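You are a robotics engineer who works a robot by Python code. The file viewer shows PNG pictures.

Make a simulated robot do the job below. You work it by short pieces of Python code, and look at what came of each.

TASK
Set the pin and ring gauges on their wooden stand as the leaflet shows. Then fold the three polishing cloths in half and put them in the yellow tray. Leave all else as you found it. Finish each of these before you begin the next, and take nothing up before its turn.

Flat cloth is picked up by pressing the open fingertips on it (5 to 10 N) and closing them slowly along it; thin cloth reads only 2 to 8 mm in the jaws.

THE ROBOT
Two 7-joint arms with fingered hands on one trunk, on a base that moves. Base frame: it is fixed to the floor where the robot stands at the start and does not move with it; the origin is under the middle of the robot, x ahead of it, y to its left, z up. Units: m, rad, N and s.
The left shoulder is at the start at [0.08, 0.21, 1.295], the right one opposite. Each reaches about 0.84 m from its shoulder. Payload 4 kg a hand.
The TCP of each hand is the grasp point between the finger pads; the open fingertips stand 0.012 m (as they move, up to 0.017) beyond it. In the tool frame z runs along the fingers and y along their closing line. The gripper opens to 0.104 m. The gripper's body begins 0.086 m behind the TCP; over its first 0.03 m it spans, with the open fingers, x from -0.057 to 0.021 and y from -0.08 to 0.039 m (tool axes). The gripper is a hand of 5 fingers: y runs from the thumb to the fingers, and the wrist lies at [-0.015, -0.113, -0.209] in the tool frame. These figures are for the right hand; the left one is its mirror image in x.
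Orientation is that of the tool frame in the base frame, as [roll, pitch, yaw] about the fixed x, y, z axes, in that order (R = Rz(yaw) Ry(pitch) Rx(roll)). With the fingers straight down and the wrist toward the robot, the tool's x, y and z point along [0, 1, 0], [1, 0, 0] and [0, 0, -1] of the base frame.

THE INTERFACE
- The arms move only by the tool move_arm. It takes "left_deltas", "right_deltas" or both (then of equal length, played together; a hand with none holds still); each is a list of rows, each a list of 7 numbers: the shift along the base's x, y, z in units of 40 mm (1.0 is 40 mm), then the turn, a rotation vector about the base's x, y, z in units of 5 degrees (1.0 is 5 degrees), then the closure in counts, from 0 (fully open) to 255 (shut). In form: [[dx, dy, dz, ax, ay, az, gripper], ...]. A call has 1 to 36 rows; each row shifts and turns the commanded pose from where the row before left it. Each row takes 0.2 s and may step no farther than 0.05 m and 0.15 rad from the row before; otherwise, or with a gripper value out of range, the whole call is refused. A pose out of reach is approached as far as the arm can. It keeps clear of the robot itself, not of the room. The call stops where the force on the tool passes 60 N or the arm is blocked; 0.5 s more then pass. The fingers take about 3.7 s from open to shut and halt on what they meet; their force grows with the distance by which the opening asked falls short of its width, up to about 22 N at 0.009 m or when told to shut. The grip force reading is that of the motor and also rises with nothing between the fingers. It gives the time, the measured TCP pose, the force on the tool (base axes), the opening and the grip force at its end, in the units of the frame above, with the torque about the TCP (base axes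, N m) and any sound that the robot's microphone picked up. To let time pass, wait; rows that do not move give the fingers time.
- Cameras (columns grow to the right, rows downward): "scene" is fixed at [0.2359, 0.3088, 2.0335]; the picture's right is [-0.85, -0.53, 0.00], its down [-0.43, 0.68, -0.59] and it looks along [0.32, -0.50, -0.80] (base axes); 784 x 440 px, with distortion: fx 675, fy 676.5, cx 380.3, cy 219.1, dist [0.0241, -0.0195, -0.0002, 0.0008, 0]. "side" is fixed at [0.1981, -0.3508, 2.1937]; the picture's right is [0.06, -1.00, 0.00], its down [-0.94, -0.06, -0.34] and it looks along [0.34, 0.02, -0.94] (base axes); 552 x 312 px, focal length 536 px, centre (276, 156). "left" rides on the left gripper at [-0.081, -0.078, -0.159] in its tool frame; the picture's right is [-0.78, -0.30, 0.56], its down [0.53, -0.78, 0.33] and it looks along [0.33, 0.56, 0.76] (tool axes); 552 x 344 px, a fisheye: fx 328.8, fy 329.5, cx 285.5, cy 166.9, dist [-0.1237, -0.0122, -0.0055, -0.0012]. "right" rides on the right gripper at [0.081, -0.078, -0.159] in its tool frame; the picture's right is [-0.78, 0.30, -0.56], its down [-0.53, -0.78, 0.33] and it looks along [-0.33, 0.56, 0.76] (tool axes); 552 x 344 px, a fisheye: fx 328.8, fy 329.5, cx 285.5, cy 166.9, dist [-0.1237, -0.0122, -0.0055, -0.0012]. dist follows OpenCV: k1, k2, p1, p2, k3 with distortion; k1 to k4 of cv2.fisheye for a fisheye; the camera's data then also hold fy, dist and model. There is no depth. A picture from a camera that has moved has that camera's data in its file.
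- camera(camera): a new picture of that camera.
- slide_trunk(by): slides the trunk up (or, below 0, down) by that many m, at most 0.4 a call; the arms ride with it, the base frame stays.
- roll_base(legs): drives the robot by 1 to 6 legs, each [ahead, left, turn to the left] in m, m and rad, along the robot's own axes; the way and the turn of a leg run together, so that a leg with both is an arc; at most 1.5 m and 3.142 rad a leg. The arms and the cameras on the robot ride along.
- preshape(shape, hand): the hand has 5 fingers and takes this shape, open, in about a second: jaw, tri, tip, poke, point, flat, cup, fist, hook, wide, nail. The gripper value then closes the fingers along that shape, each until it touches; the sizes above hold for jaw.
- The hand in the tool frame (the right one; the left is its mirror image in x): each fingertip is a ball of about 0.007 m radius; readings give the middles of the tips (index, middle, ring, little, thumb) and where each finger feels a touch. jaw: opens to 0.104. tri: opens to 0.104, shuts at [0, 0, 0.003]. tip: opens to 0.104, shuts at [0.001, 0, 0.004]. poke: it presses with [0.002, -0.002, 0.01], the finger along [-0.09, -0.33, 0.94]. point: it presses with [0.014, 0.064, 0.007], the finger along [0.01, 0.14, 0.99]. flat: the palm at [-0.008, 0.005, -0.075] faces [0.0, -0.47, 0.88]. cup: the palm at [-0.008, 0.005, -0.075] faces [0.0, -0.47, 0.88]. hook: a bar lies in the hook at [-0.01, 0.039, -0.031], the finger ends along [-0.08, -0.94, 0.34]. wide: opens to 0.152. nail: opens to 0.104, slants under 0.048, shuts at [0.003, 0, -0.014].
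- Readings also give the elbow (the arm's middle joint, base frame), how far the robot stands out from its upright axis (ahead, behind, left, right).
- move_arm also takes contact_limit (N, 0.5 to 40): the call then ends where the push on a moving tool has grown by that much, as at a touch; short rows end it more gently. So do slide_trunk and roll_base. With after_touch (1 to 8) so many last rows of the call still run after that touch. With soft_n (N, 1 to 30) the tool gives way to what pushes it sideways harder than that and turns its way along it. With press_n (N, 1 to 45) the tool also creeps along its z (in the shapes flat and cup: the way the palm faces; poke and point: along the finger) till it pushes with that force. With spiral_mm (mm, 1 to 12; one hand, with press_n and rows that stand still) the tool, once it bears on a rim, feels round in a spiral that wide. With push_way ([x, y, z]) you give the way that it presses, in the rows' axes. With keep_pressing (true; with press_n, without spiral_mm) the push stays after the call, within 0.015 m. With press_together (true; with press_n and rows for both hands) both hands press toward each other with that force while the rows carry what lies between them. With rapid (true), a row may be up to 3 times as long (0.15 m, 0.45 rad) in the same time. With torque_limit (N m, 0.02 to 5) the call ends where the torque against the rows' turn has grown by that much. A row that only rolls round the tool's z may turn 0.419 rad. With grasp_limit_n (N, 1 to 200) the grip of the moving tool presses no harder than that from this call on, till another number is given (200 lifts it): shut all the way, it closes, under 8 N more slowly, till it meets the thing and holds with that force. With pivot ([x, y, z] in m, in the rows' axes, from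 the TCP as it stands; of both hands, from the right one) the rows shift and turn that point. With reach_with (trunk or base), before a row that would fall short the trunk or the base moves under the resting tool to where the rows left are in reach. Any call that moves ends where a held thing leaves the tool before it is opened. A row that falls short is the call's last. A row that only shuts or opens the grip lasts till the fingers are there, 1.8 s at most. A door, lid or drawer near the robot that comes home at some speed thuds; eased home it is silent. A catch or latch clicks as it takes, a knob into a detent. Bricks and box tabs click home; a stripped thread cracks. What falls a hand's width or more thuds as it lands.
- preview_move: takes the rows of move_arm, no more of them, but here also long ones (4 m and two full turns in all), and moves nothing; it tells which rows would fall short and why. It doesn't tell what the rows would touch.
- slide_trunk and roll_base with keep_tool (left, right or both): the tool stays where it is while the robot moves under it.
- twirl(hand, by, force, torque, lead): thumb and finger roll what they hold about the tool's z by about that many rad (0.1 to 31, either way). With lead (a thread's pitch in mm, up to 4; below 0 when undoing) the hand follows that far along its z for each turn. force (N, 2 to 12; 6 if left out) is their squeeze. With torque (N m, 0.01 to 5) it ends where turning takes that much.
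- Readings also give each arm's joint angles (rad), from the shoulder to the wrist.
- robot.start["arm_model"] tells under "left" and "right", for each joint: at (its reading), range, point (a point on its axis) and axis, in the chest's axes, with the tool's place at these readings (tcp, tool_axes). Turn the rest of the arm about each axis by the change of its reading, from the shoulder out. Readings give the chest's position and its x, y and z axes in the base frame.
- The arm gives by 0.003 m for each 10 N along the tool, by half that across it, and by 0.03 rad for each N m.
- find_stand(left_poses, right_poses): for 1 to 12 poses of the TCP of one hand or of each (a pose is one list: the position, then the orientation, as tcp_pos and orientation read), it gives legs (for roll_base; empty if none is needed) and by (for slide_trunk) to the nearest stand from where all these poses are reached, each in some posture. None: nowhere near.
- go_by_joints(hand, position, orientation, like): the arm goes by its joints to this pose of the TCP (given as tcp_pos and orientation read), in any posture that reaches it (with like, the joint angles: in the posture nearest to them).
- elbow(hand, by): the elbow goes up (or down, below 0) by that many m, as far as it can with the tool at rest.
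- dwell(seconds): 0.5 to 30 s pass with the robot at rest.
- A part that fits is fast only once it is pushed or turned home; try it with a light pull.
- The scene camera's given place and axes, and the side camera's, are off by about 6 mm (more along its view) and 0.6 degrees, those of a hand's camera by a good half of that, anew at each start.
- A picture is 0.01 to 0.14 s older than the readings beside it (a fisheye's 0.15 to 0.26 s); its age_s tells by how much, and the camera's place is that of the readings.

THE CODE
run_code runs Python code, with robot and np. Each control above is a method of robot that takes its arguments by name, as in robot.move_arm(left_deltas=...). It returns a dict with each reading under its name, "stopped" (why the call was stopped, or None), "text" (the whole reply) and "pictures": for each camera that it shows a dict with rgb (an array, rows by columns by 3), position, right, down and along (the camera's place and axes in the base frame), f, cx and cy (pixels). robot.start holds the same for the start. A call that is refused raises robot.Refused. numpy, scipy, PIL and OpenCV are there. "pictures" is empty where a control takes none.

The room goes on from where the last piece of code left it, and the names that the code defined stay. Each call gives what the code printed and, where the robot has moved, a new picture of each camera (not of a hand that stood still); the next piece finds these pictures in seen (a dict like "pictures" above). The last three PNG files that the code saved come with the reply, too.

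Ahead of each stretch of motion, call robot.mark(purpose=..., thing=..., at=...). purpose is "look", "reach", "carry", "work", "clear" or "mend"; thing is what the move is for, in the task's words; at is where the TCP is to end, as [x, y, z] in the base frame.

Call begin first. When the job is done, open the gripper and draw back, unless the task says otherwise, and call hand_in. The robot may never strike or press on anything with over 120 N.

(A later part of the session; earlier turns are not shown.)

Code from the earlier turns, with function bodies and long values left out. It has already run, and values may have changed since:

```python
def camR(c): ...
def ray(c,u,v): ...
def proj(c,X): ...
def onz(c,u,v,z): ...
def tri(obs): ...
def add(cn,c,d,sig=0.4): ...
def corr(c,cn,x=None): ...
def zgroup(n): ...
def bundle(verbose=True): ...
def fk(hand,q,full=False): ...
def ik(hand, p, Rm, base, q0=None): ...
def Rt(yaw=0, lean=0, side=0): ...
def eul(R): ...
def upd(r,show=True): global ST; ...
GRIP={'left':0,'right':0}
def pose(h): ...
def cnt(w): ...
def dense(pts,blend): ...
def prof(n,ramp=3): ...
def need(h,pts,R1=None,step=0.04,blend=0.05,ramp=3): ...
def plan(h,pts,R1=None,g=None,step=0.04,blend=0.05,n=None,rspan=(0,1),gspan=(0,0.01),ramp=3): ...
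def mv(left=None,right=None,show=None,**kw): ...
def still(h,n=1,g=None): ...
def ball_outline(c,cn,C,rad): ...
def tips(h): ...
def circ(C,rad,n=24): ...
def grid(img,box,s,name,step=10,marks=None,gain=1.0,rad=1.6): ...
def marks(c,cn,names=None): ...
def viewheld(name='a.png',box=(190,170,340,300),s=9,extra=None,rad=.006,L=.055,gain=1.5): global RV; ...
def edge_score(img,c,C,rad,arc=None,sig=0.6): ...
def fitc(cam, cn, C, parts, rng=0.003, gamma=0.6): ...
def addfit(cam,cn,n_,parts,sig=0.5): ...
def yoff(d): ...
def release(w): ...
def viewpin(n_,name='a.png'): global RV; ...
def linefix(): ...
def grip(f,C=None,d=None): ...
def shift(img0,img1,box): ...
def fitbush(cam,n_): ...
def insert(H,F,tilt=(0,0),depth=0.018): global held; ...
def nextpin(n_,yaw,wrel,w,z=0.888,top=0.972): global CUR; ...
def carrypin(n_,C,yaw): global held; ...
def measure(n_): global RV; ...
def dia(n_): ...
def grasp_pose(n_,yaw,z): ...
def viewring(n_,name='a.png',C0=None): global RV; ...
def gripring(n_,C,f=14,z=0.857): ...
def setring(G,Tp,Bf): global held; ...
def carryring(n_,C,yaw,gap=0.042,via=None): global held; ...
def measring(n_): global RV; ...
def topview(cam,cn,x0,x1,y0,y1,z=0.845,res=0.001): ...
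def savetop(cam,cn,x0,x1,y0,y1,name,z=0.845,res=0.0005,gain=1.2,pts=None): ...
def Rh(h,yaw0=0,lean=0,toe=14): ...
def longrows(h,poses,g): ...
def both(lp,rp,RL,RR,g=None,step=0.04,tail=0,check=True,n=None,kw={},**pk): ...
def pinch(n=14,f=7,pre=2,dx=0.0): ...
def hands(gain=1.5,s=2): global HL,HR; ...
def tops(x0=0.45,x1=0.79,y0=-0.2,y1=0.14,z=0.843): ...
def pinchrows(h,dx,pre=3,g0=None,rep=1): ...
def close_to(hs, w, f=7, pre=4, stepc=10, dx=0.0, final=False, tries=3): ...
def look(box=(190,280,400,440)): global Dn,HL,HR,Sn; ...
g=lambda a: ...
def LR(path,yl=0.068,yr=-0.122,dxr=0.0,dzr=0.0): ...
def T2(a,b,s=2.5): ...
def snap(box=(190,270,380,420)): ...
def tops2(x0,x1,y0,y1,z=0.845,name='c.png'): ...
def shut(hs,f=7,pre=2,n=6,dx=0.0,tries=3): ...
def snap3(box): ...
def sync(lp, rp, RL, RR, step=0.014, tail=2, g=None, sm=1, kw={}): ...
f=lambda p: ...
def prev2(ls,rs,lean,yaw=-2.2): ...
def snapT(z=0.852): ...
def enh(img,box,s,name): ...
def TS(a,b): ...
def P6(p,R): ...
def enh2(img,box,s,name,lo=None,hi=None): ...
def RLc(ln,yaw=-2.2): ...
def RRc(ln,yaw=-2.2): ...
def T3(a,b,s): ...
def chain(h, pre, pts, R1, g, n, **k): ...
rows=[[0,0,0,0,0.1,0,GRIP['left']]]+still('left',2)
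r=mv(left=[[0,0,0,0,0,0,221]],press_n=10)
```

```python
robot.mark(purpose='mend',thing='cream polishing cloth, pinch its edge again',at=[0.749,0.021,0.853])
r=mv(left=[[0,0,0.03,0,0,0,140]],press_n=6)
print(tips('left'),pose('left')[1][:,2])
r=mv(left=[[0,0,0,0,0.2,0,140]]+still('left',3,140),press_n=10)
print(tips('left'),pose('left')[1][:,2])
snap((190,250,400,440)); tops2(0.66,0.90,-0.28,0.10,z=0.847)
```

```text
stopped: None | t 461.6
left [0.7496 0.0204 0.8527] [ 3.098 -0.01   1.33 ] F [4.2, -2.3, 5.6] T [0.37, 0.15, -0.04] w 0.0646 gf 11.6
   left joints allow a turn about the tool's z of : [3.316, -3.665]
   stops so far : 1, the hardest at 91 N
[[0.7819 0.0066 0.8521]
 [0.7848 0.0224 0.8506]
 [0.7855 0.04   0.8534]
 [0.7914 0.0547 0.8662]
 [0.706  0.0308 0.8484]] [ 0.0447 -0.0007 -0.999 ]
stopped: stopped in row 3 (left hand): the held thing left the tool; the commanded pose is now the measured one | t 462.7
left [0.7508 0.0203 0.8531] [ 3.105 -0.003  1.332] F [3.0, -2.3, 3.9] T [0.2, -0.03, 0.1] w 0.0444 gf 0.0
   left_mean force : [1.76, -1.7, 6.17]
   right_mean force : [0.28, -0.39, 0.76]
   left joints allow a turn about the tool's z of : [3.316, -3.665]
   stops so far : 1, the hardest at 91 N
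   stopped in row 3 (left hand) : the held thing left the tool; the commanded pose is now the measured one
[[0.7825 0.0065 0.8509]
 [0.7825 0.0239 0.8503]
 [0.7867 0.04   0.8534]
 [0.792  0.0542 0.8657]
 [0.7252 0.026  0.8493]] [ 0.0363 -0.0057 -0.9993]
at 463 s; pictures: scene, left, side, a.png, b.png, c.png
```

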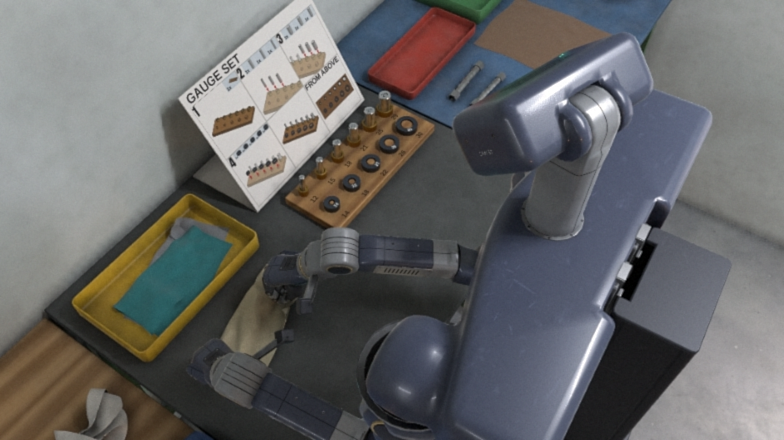

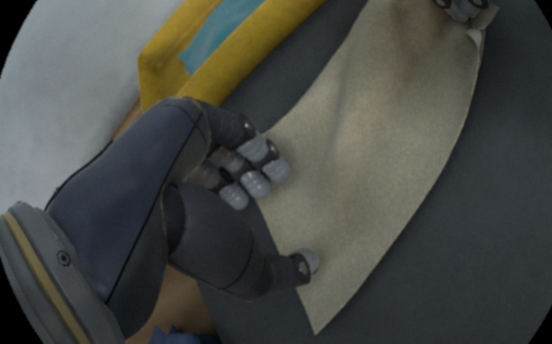

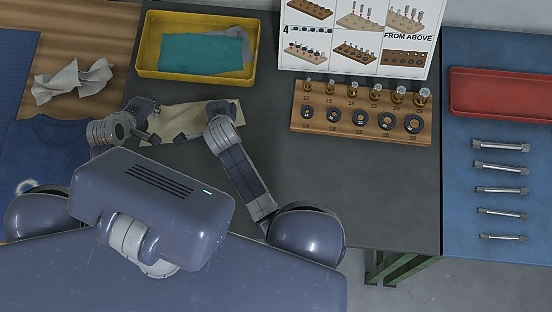

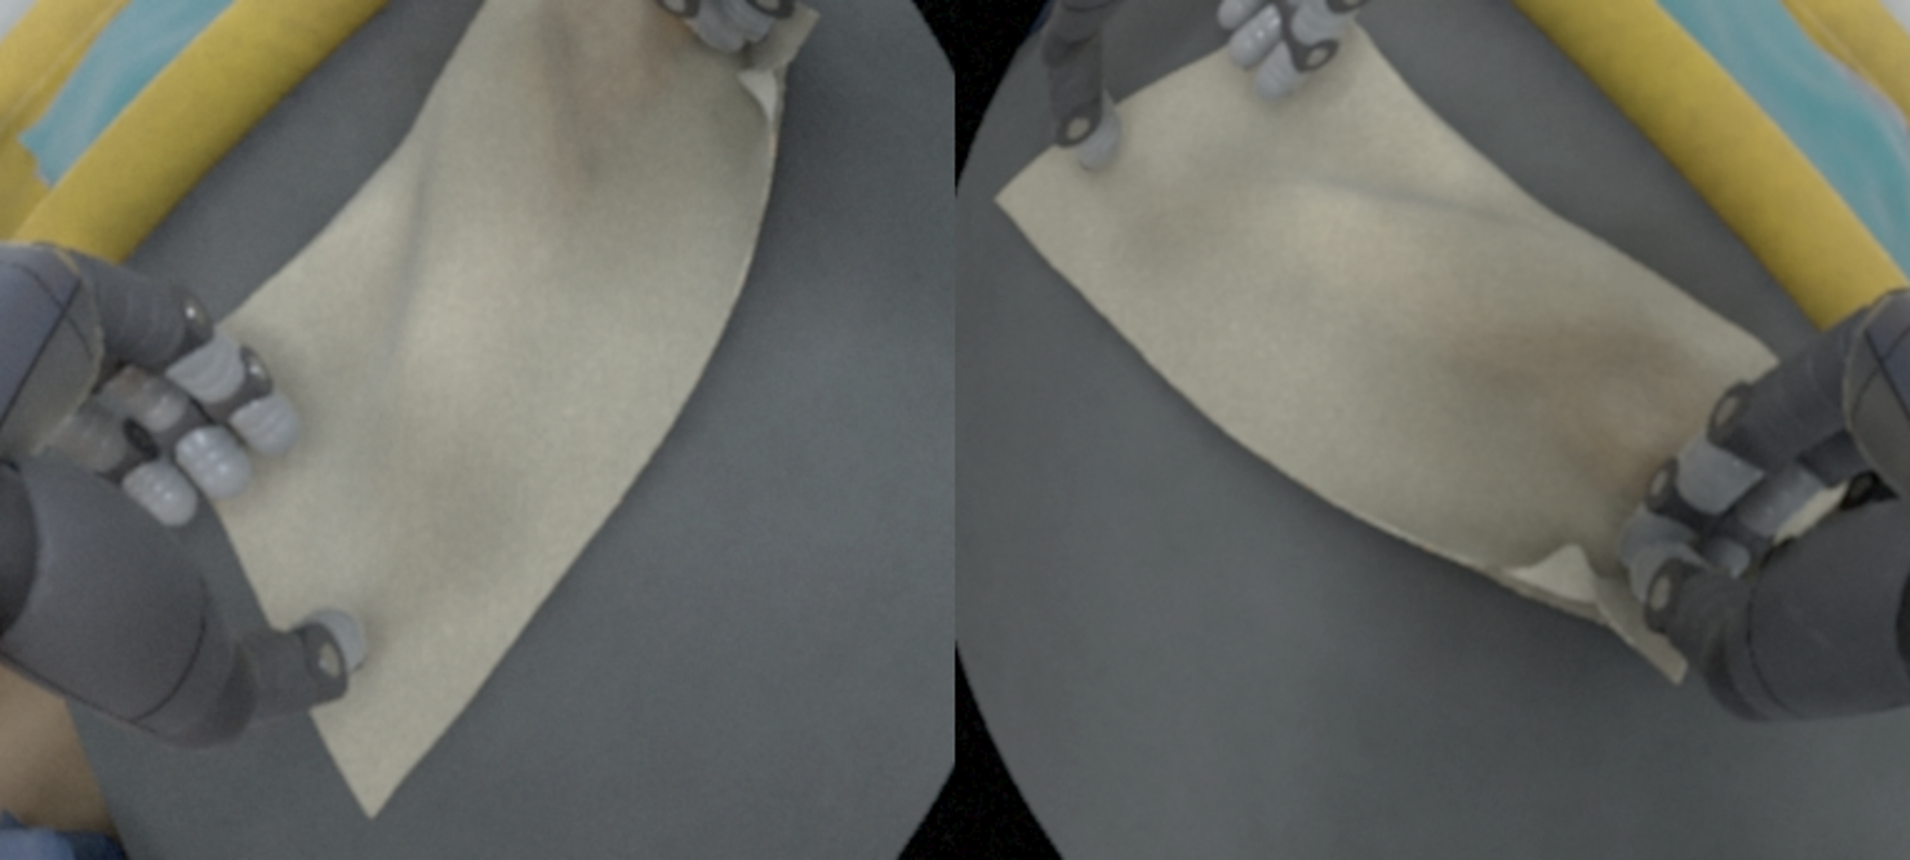

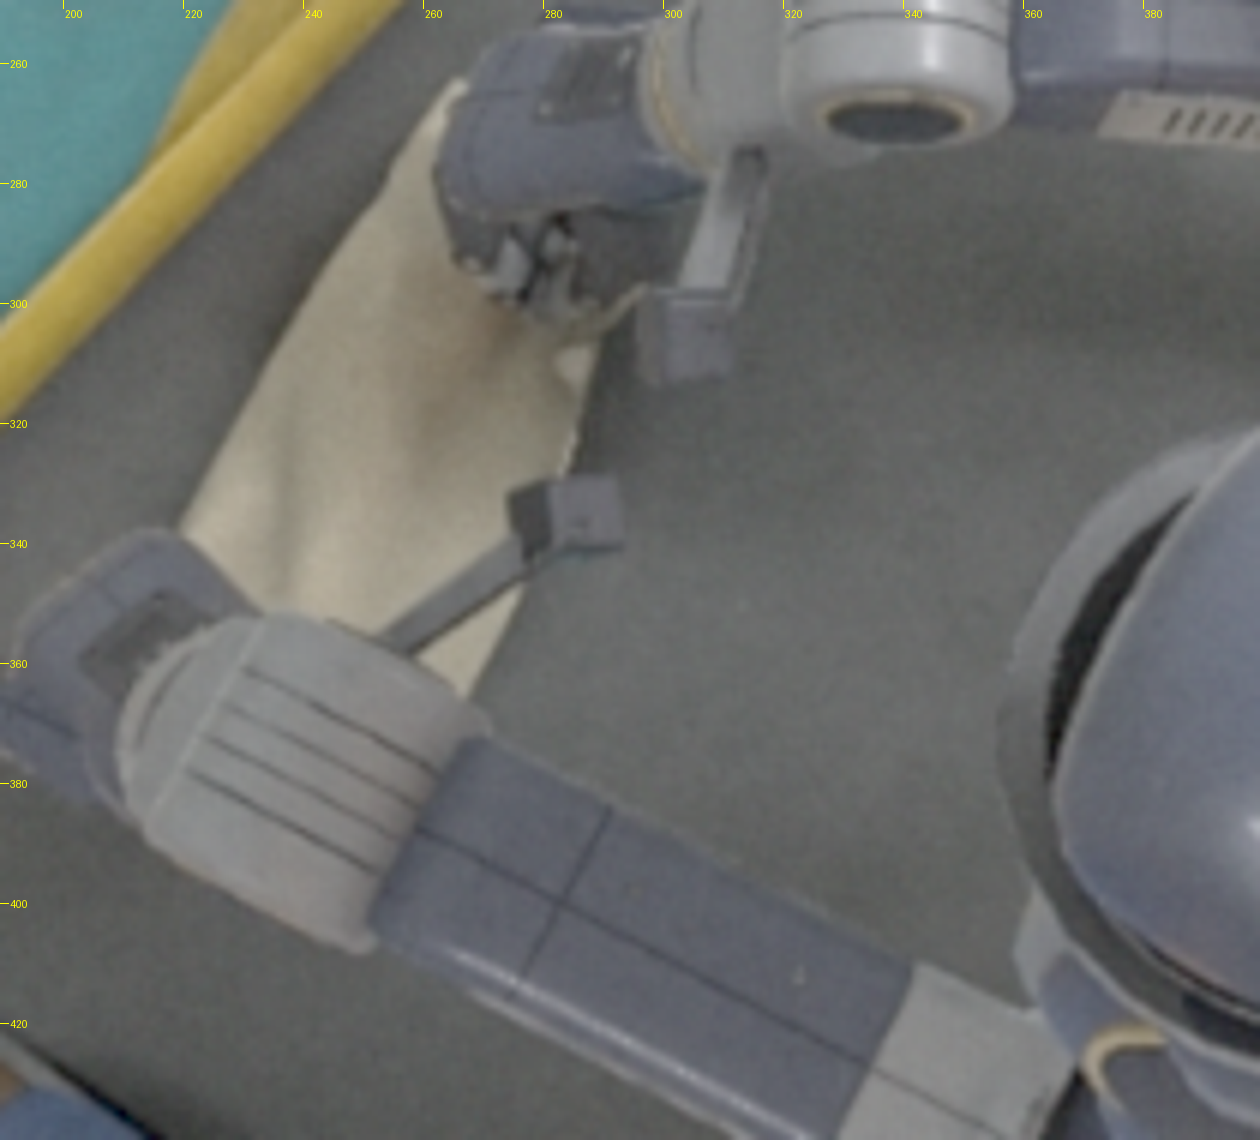

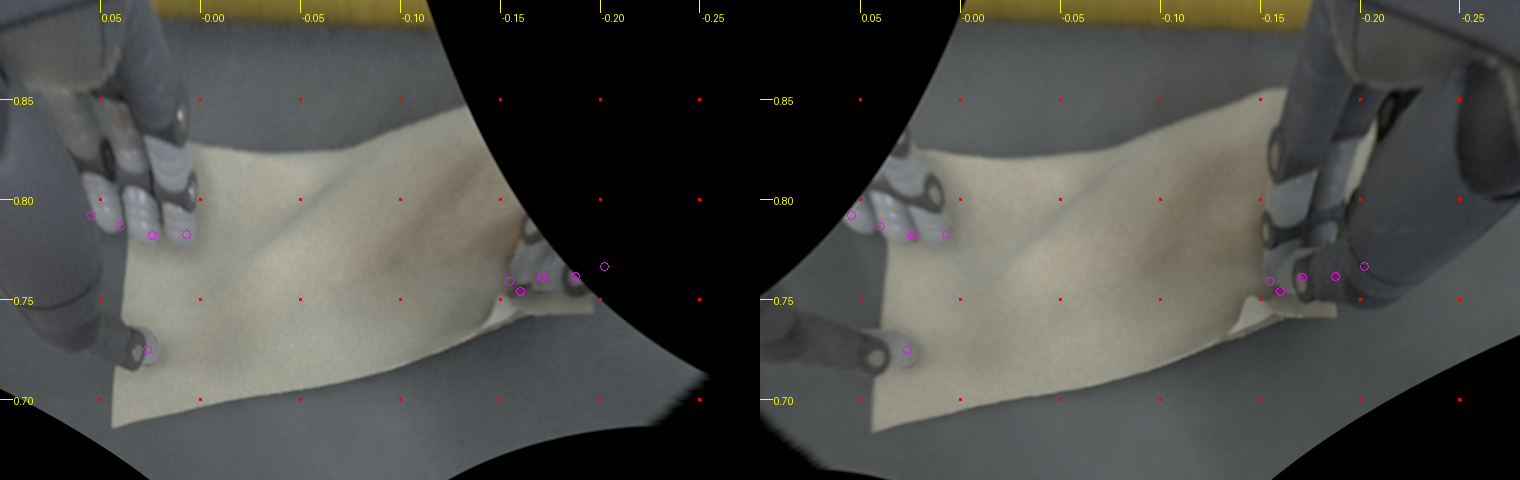

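```python
robot.mark(purpose='reach',thing='cream polishing cloth, left end of its edge',at=[0.723,0.021,0.853])
p,R=pose('left')
G=140
rows=[[0,0,0.13,0,0,0,G],[-0.2,0.005,0.07,0,0,0,G],[-0.32,0.01,0,0,0,0,G],[-0.18,0.005,-0.03,0,0,0,G],[0,0,-0.1,0,0,0,G]]
r=mv(left=rows)
print(tips('left'),pose('left')[1][:,2])
r=mv(left=still('left',5,G),press_n=9.5)
print(tips('left'),pose('left')[1][:,2])
snap((190,250,400,440)); tops2(0.66,0.90,-0.28,0.10,z=0.847)
```

```text
stopped: None | t 464.6
left [0.7206 0.0215 0.8536] [ 3.108 -0.003  1.332] F [0.6, -1.1, 0.3] T [0.37, 0.16, 0.03] w 0.047 gf 0.0
   left joints allow a turn about the tool's z of : [3.491, -1.92]
   stops so far : 1, the hardest at 91 N
[[0.7485 0.0085 0.8512]
 [0.7534 0.0251 0.8506]
 [0.7565 0.0412 0.8538]
 [0.7619 0.0554 0.8661]
 [0.69   0.0285 0.8488]] [ 0.0333 -0.005  -0.9994]
stopped: None | t 466.0
left [0.7209 0.0218 0.8532] [ 3.114 -0.005  1.332] F [-1.3, -0.4, 10.9] T [0.31, 0.47, 0.03] w 0.0466 gf 0.1
   left_mean force : [-0.7, -0.74, 8.71]
   right_mean force : [0.6, 0.27, 0.63]
   left joints allow a turn about the tool's z of : [3.491, -2.094]
   stops so far : 1, the hardest at 91 N
[[0.7488 0.0088 0.8506]
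 [0.7532 0.0256 0.8494]
 [0.7568 0.0415 0.8533]
 [0.7622 0.0556 0.8656]
 [0.6903 0.0289 0.8486]] [ 0.028  -0.0017 -0.9996]
at 466 s; pictures: scene, left, side, a.png, b.png, c.png
```

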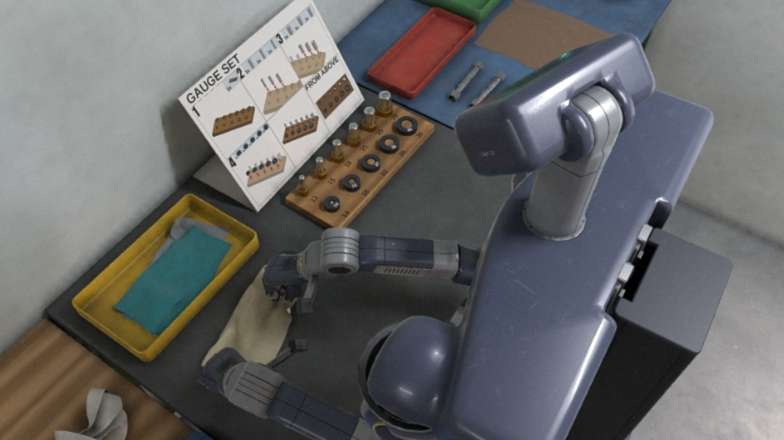

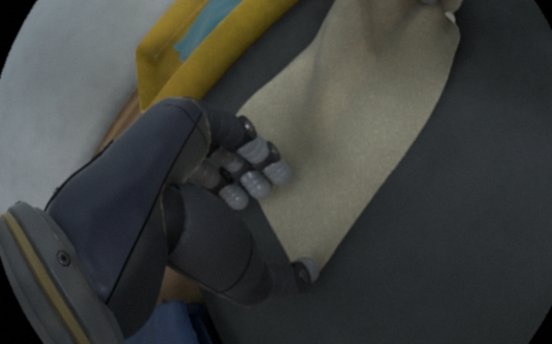

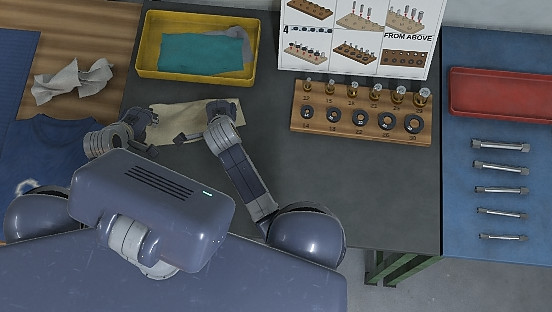

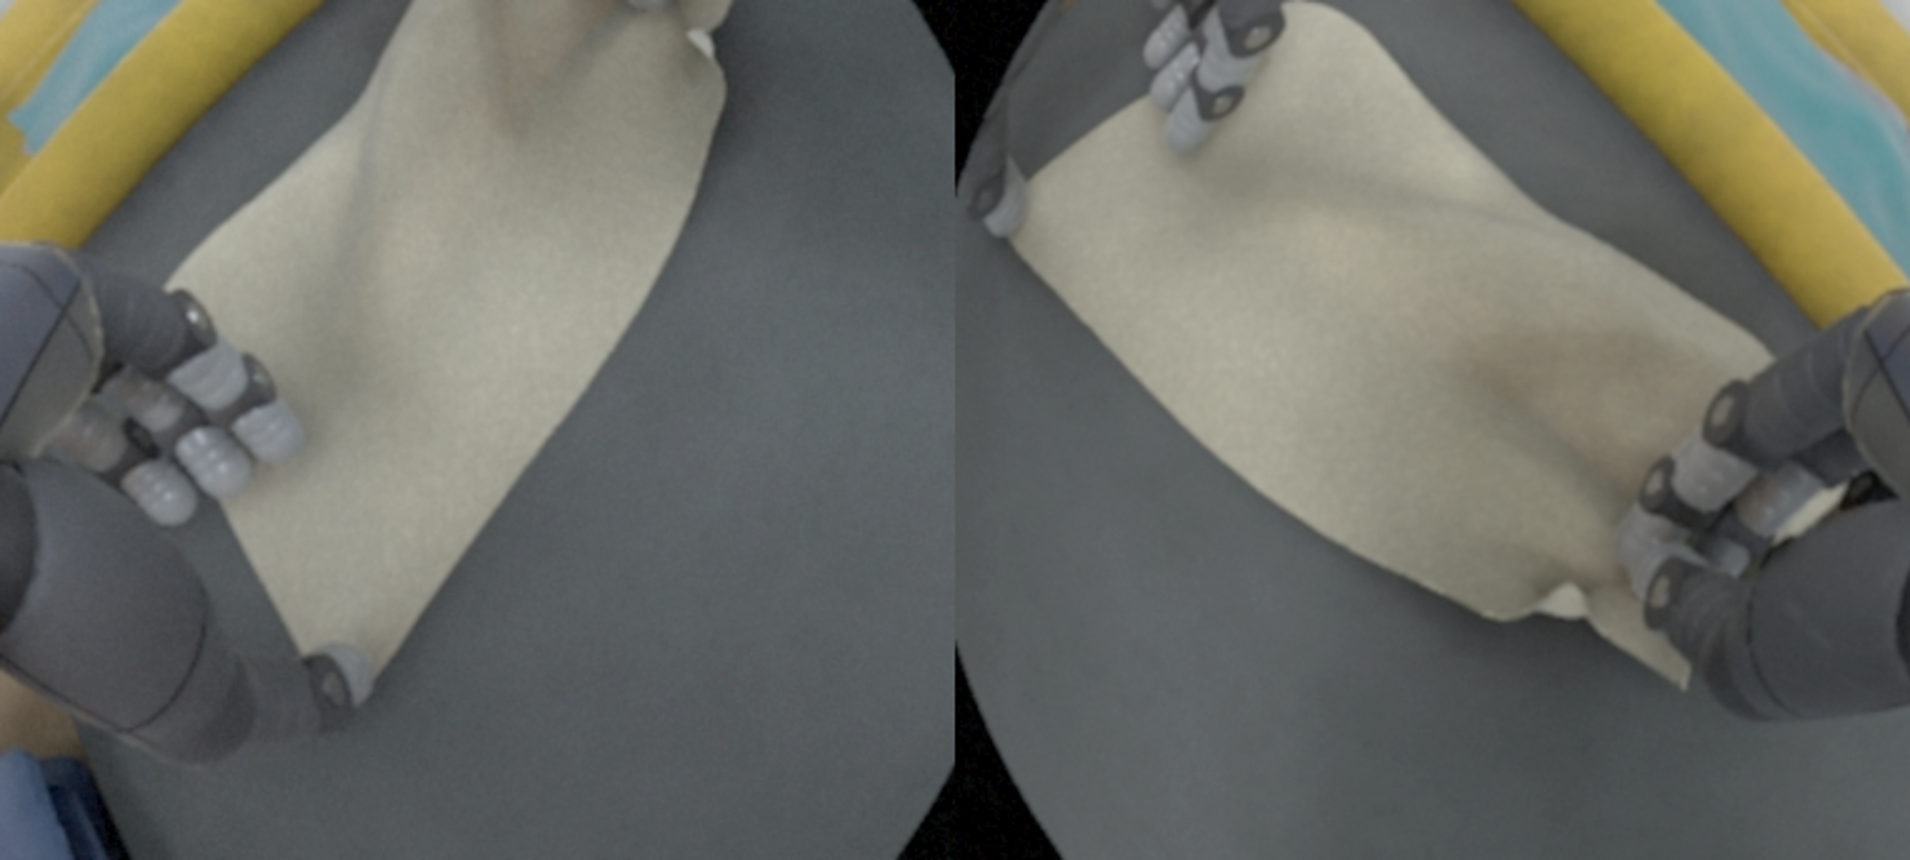

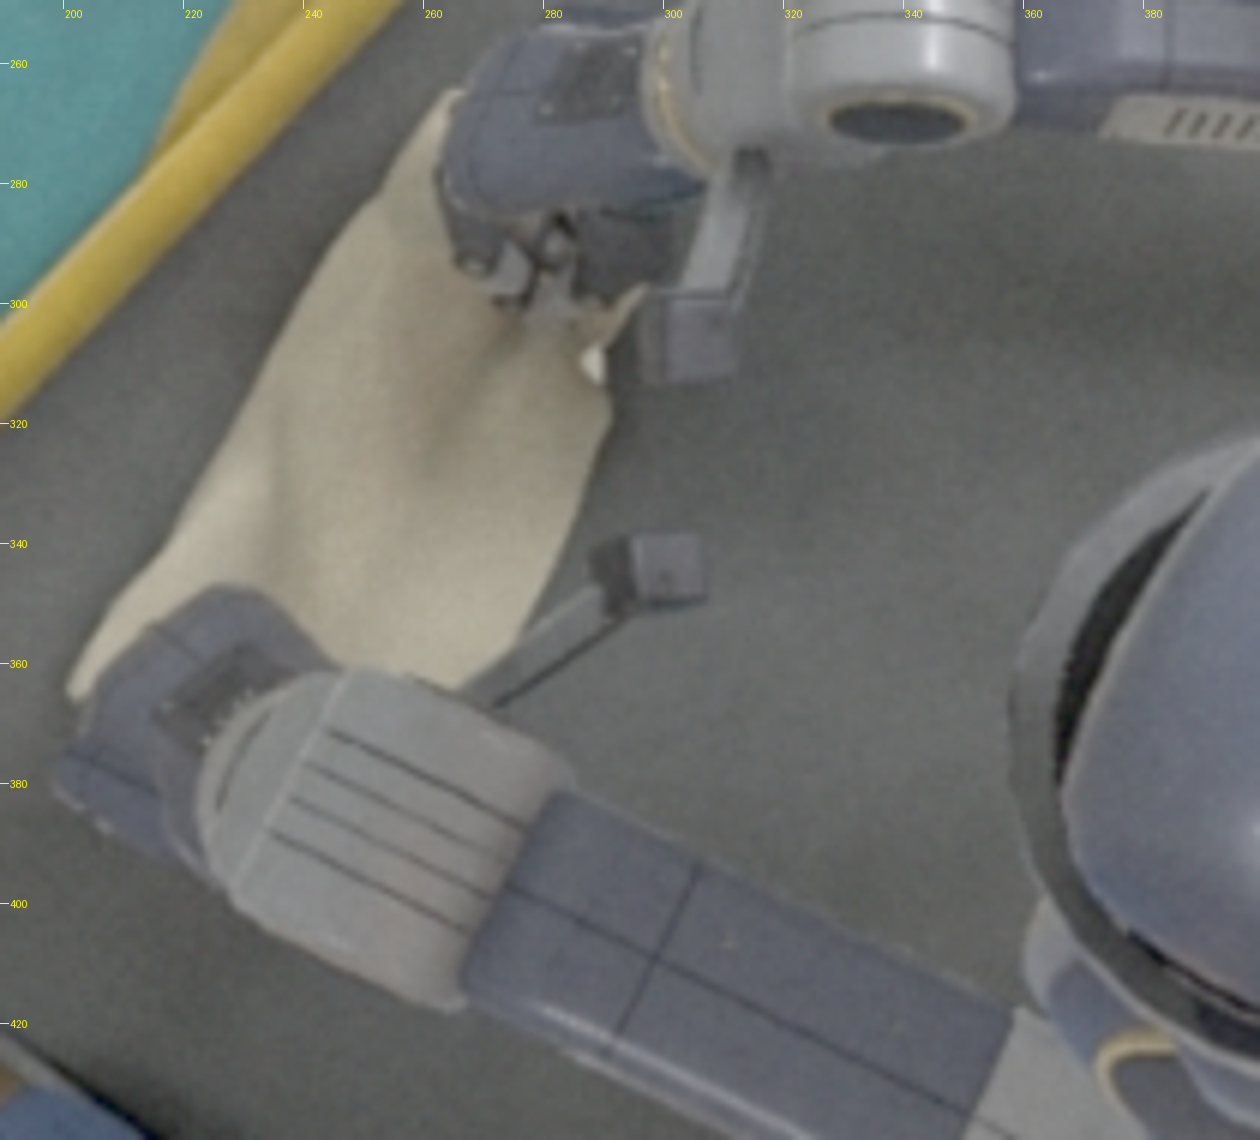

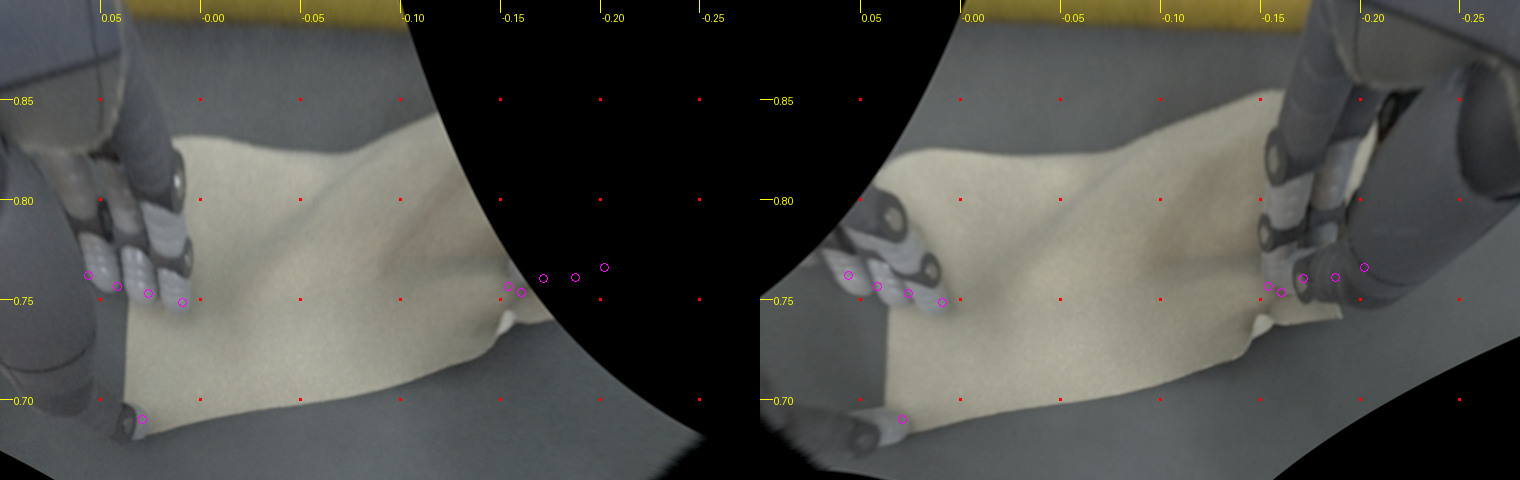

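```python
robot.mark(purpose='work',thing='cream polishing cloth, pinch its edge',at=[0.722,0.022,0.852])
r=mv(left=[[0,0,0,0,0.22,0,140]]+still('left',3,140),press_n=10)
print(tips('left'),pose('left')[1][:,2])
```

```text
stopped: None | t 467.0
left [0.7208 0.022  0.852 ] [3.129 0.    1.332] F [-2.1, -0.1, 9.9] T [0.23, 0.33, 0.1] w 0.0472 gf 0.0
   left_mean force : [-1.74, -0.11, 8.03]
   right_mean force : [0.64, 0.15, 0.64]
   left joints allow a turn about the tool's z of : [3.491, -3.665]
   stops so far : 1, the hardest at 91 N
[[0.7487 0.009  0.849 ]
 [0.7531 0.0258 0.8477]
 [0.7567 0.0417 0.8515]
 [0.7623 0.0558 0.8637]
 [0.6901 0.0291 0.8479]] [ 0.0122 -0.003  -0.9999]
at 467 s; pictures: scene, side
```

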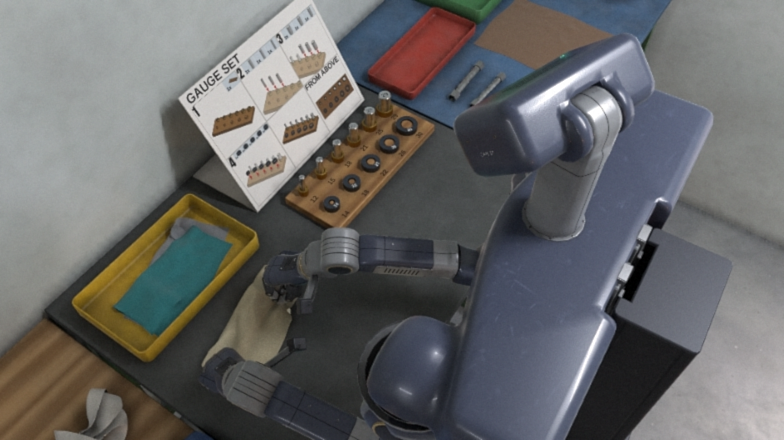

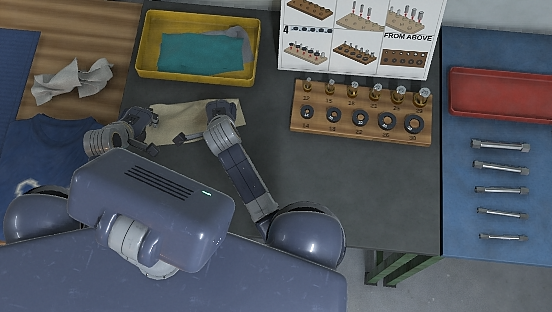

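```python
r=mv(left=[[0,0,0,0,0.14,0,140]]+still('left',2,140),press_n=10)
print(tips('left'),pose('left')[1][:,2])
```

```text
stopped: None | t 468.1
left [0.7216 0.0212 0.8522] [3.138 0.005 1.333] F [-2.2, -0.3, 11.0] T [0.31, 0.09, 0.03] w 0.0451 gf 0.1
   left_mean force : [-1.88, 0.0, 9.39]
   left_touch : [None, None, None, None, [-0.0032, -0.0343, 0.0121]]
   right_mean force : [1.01, -0.06, 1.07]
   left joints allow a turn about the tool's z of : [3.491, -3.665]
   stops so far : 1, the hardest at 91 N
[[0.7494 0.0083 0.8489]
 [0.7536 0.0255 0.8494]
 [0.7575 0.0409 0.8513]
 [0.7632 0.0551 0.8634]
 [0.6922 0.0276 0.8489]] [ 0.0023 -0.0057 -1.    ]
at 468 s; pictures: scene, side
```

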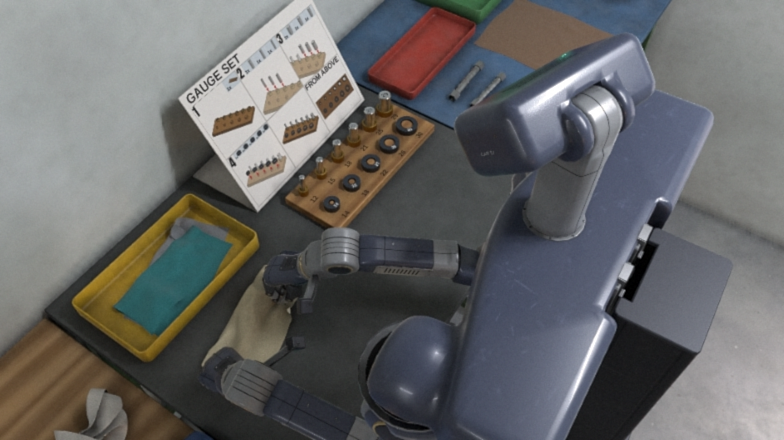

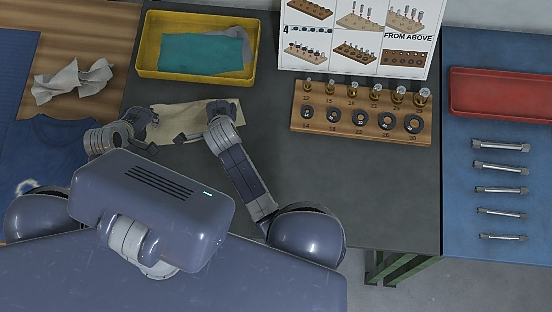

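```python
r=mv(left=[[0,0,0,0,0,0,221]],press_n=10)
print(tips('left'),pose('left')[1][:,2])
snap((190,250,400,440)); tops2(0.66,0.90,-0.28,0.10,z=0.847)
```

```text
stopped: None | t 469.4
left [0.7218 0.0216 0.8499] [3.133 0.005 1.333] F [0.6, -0.4, 5.6] T [0.23, 0.03, 0.04] w 0.016 gf 17.0
   left joints allow a turn about the tool's z of : [3.491, -3.665]
   stops so far : 1, the hardest at 91 N
[[0.7317 0.0131 0.848 ]
 [0.7338 0.0302 0.8484]
 [0.741  0.0463 0.8494]
 [0.7456 0.0607 0.8611]
 [0.7181 0.0207 0.8517]] [ 0.0072 -0.0069 -1.    ]
at 470 s; pictures: scene, left, side, a.png, b.png, c.png
```

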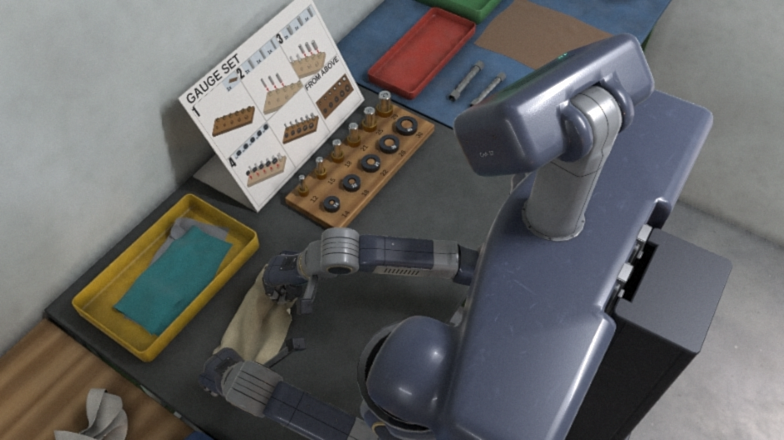

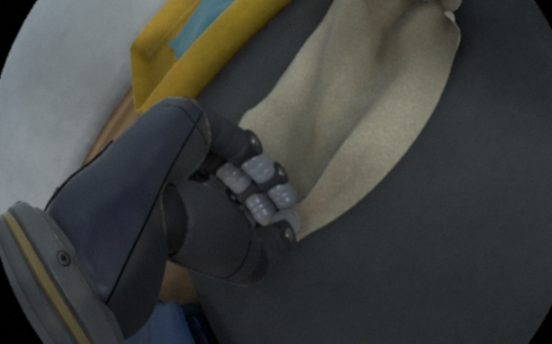

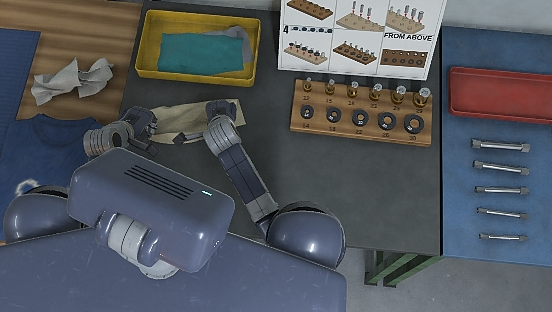

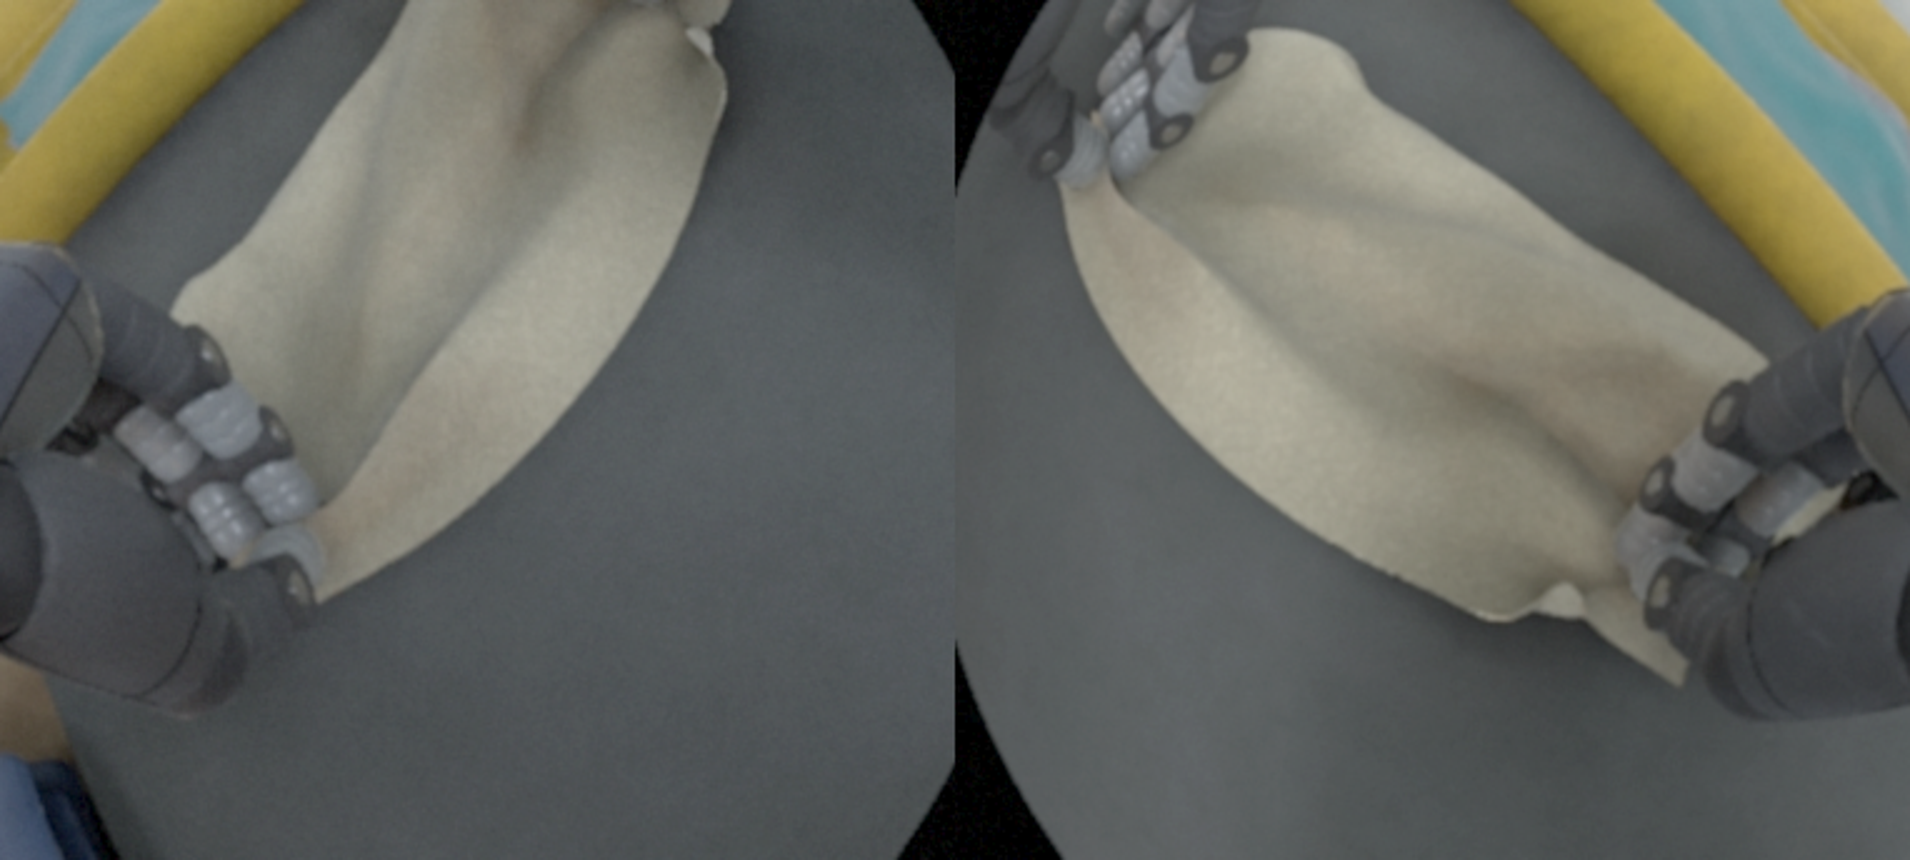

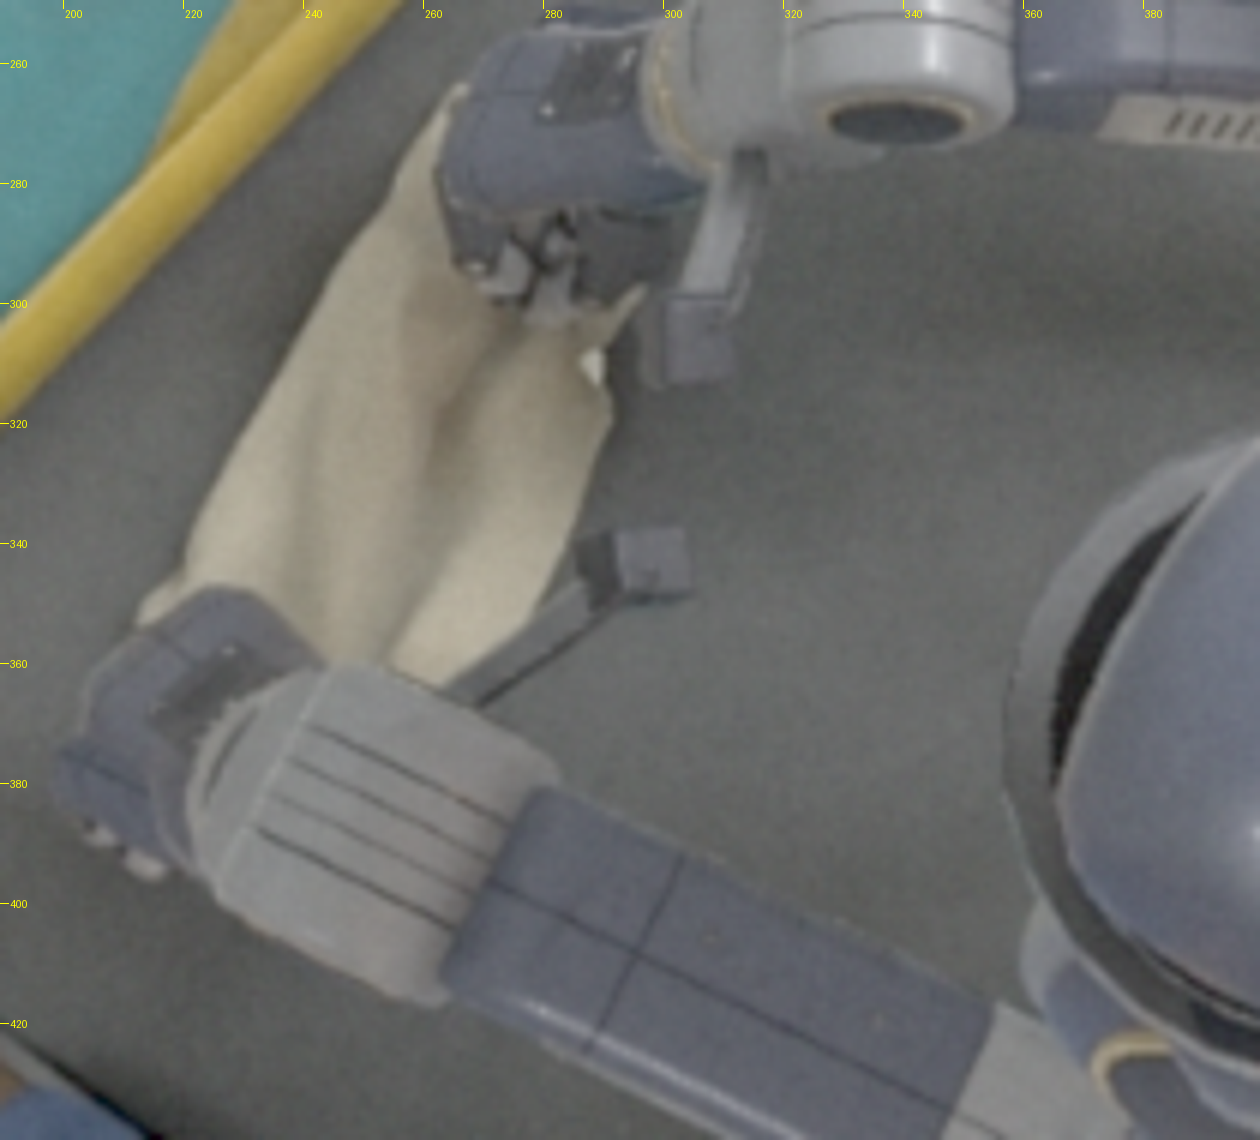

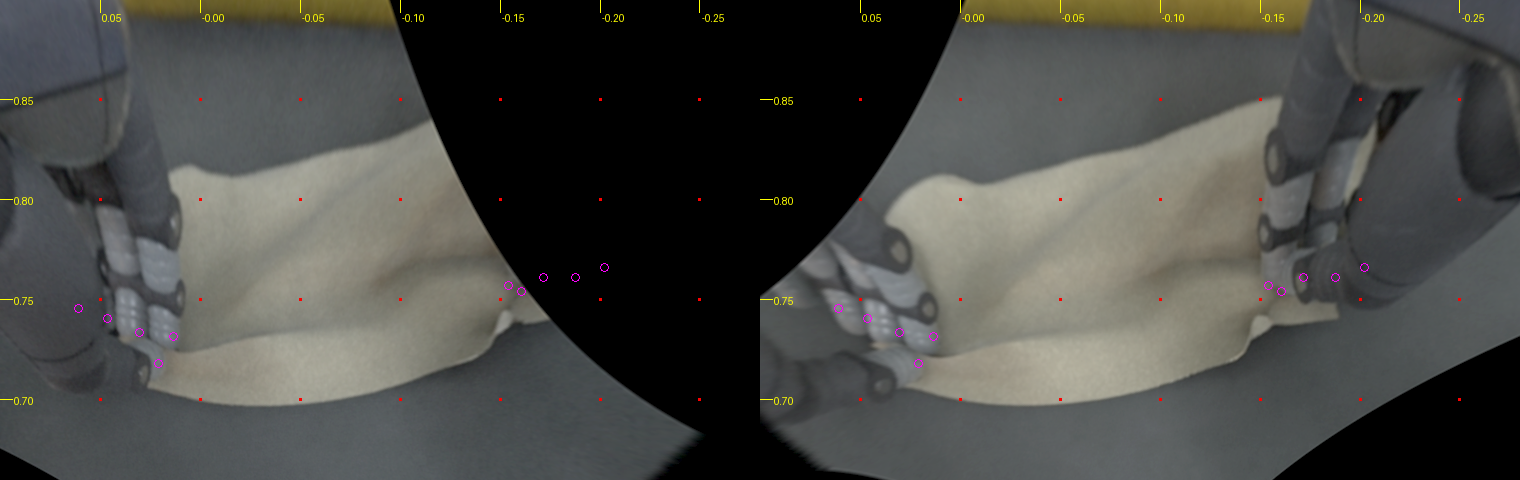

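```python
rows=[[0,0,dz,0,0,0,255] for dz in (0.0,0.015,0.03,0.04,0.05,0.05,0.05)]
r=mv(left=rows)
print(tips('left'),r['left_grasp_force'],r['left_gripper_width'])
snap((190,250,400,440)); tops2(0.66,0.90,-0.28,0.10,z=0.847)
```

```text
stopped: None | t 471.5
left [0.7204 0.0211 0.8567] [3.136 0.007 1.333] F [0.4, -1.5, -0.4] T [0.1, 0.11, 0.1] w 0.0 gf 21.5
   left joints allow a turn about the tool's z of : [3.491, -1.92]
   stops so far : 1, the hardest at 91 N
[[0.7302 0.0184 0.8523]
 [0.726  0.0325 0.8543]
 [0.7279 0.0482 0.855 ]
 [0.733  0.0616 0.8686]
 [0.7171 0.0224 0.8552]] 21.5 0.0
at 472 s; pictures: scene, left, side, a.png, b.png, c.png
```

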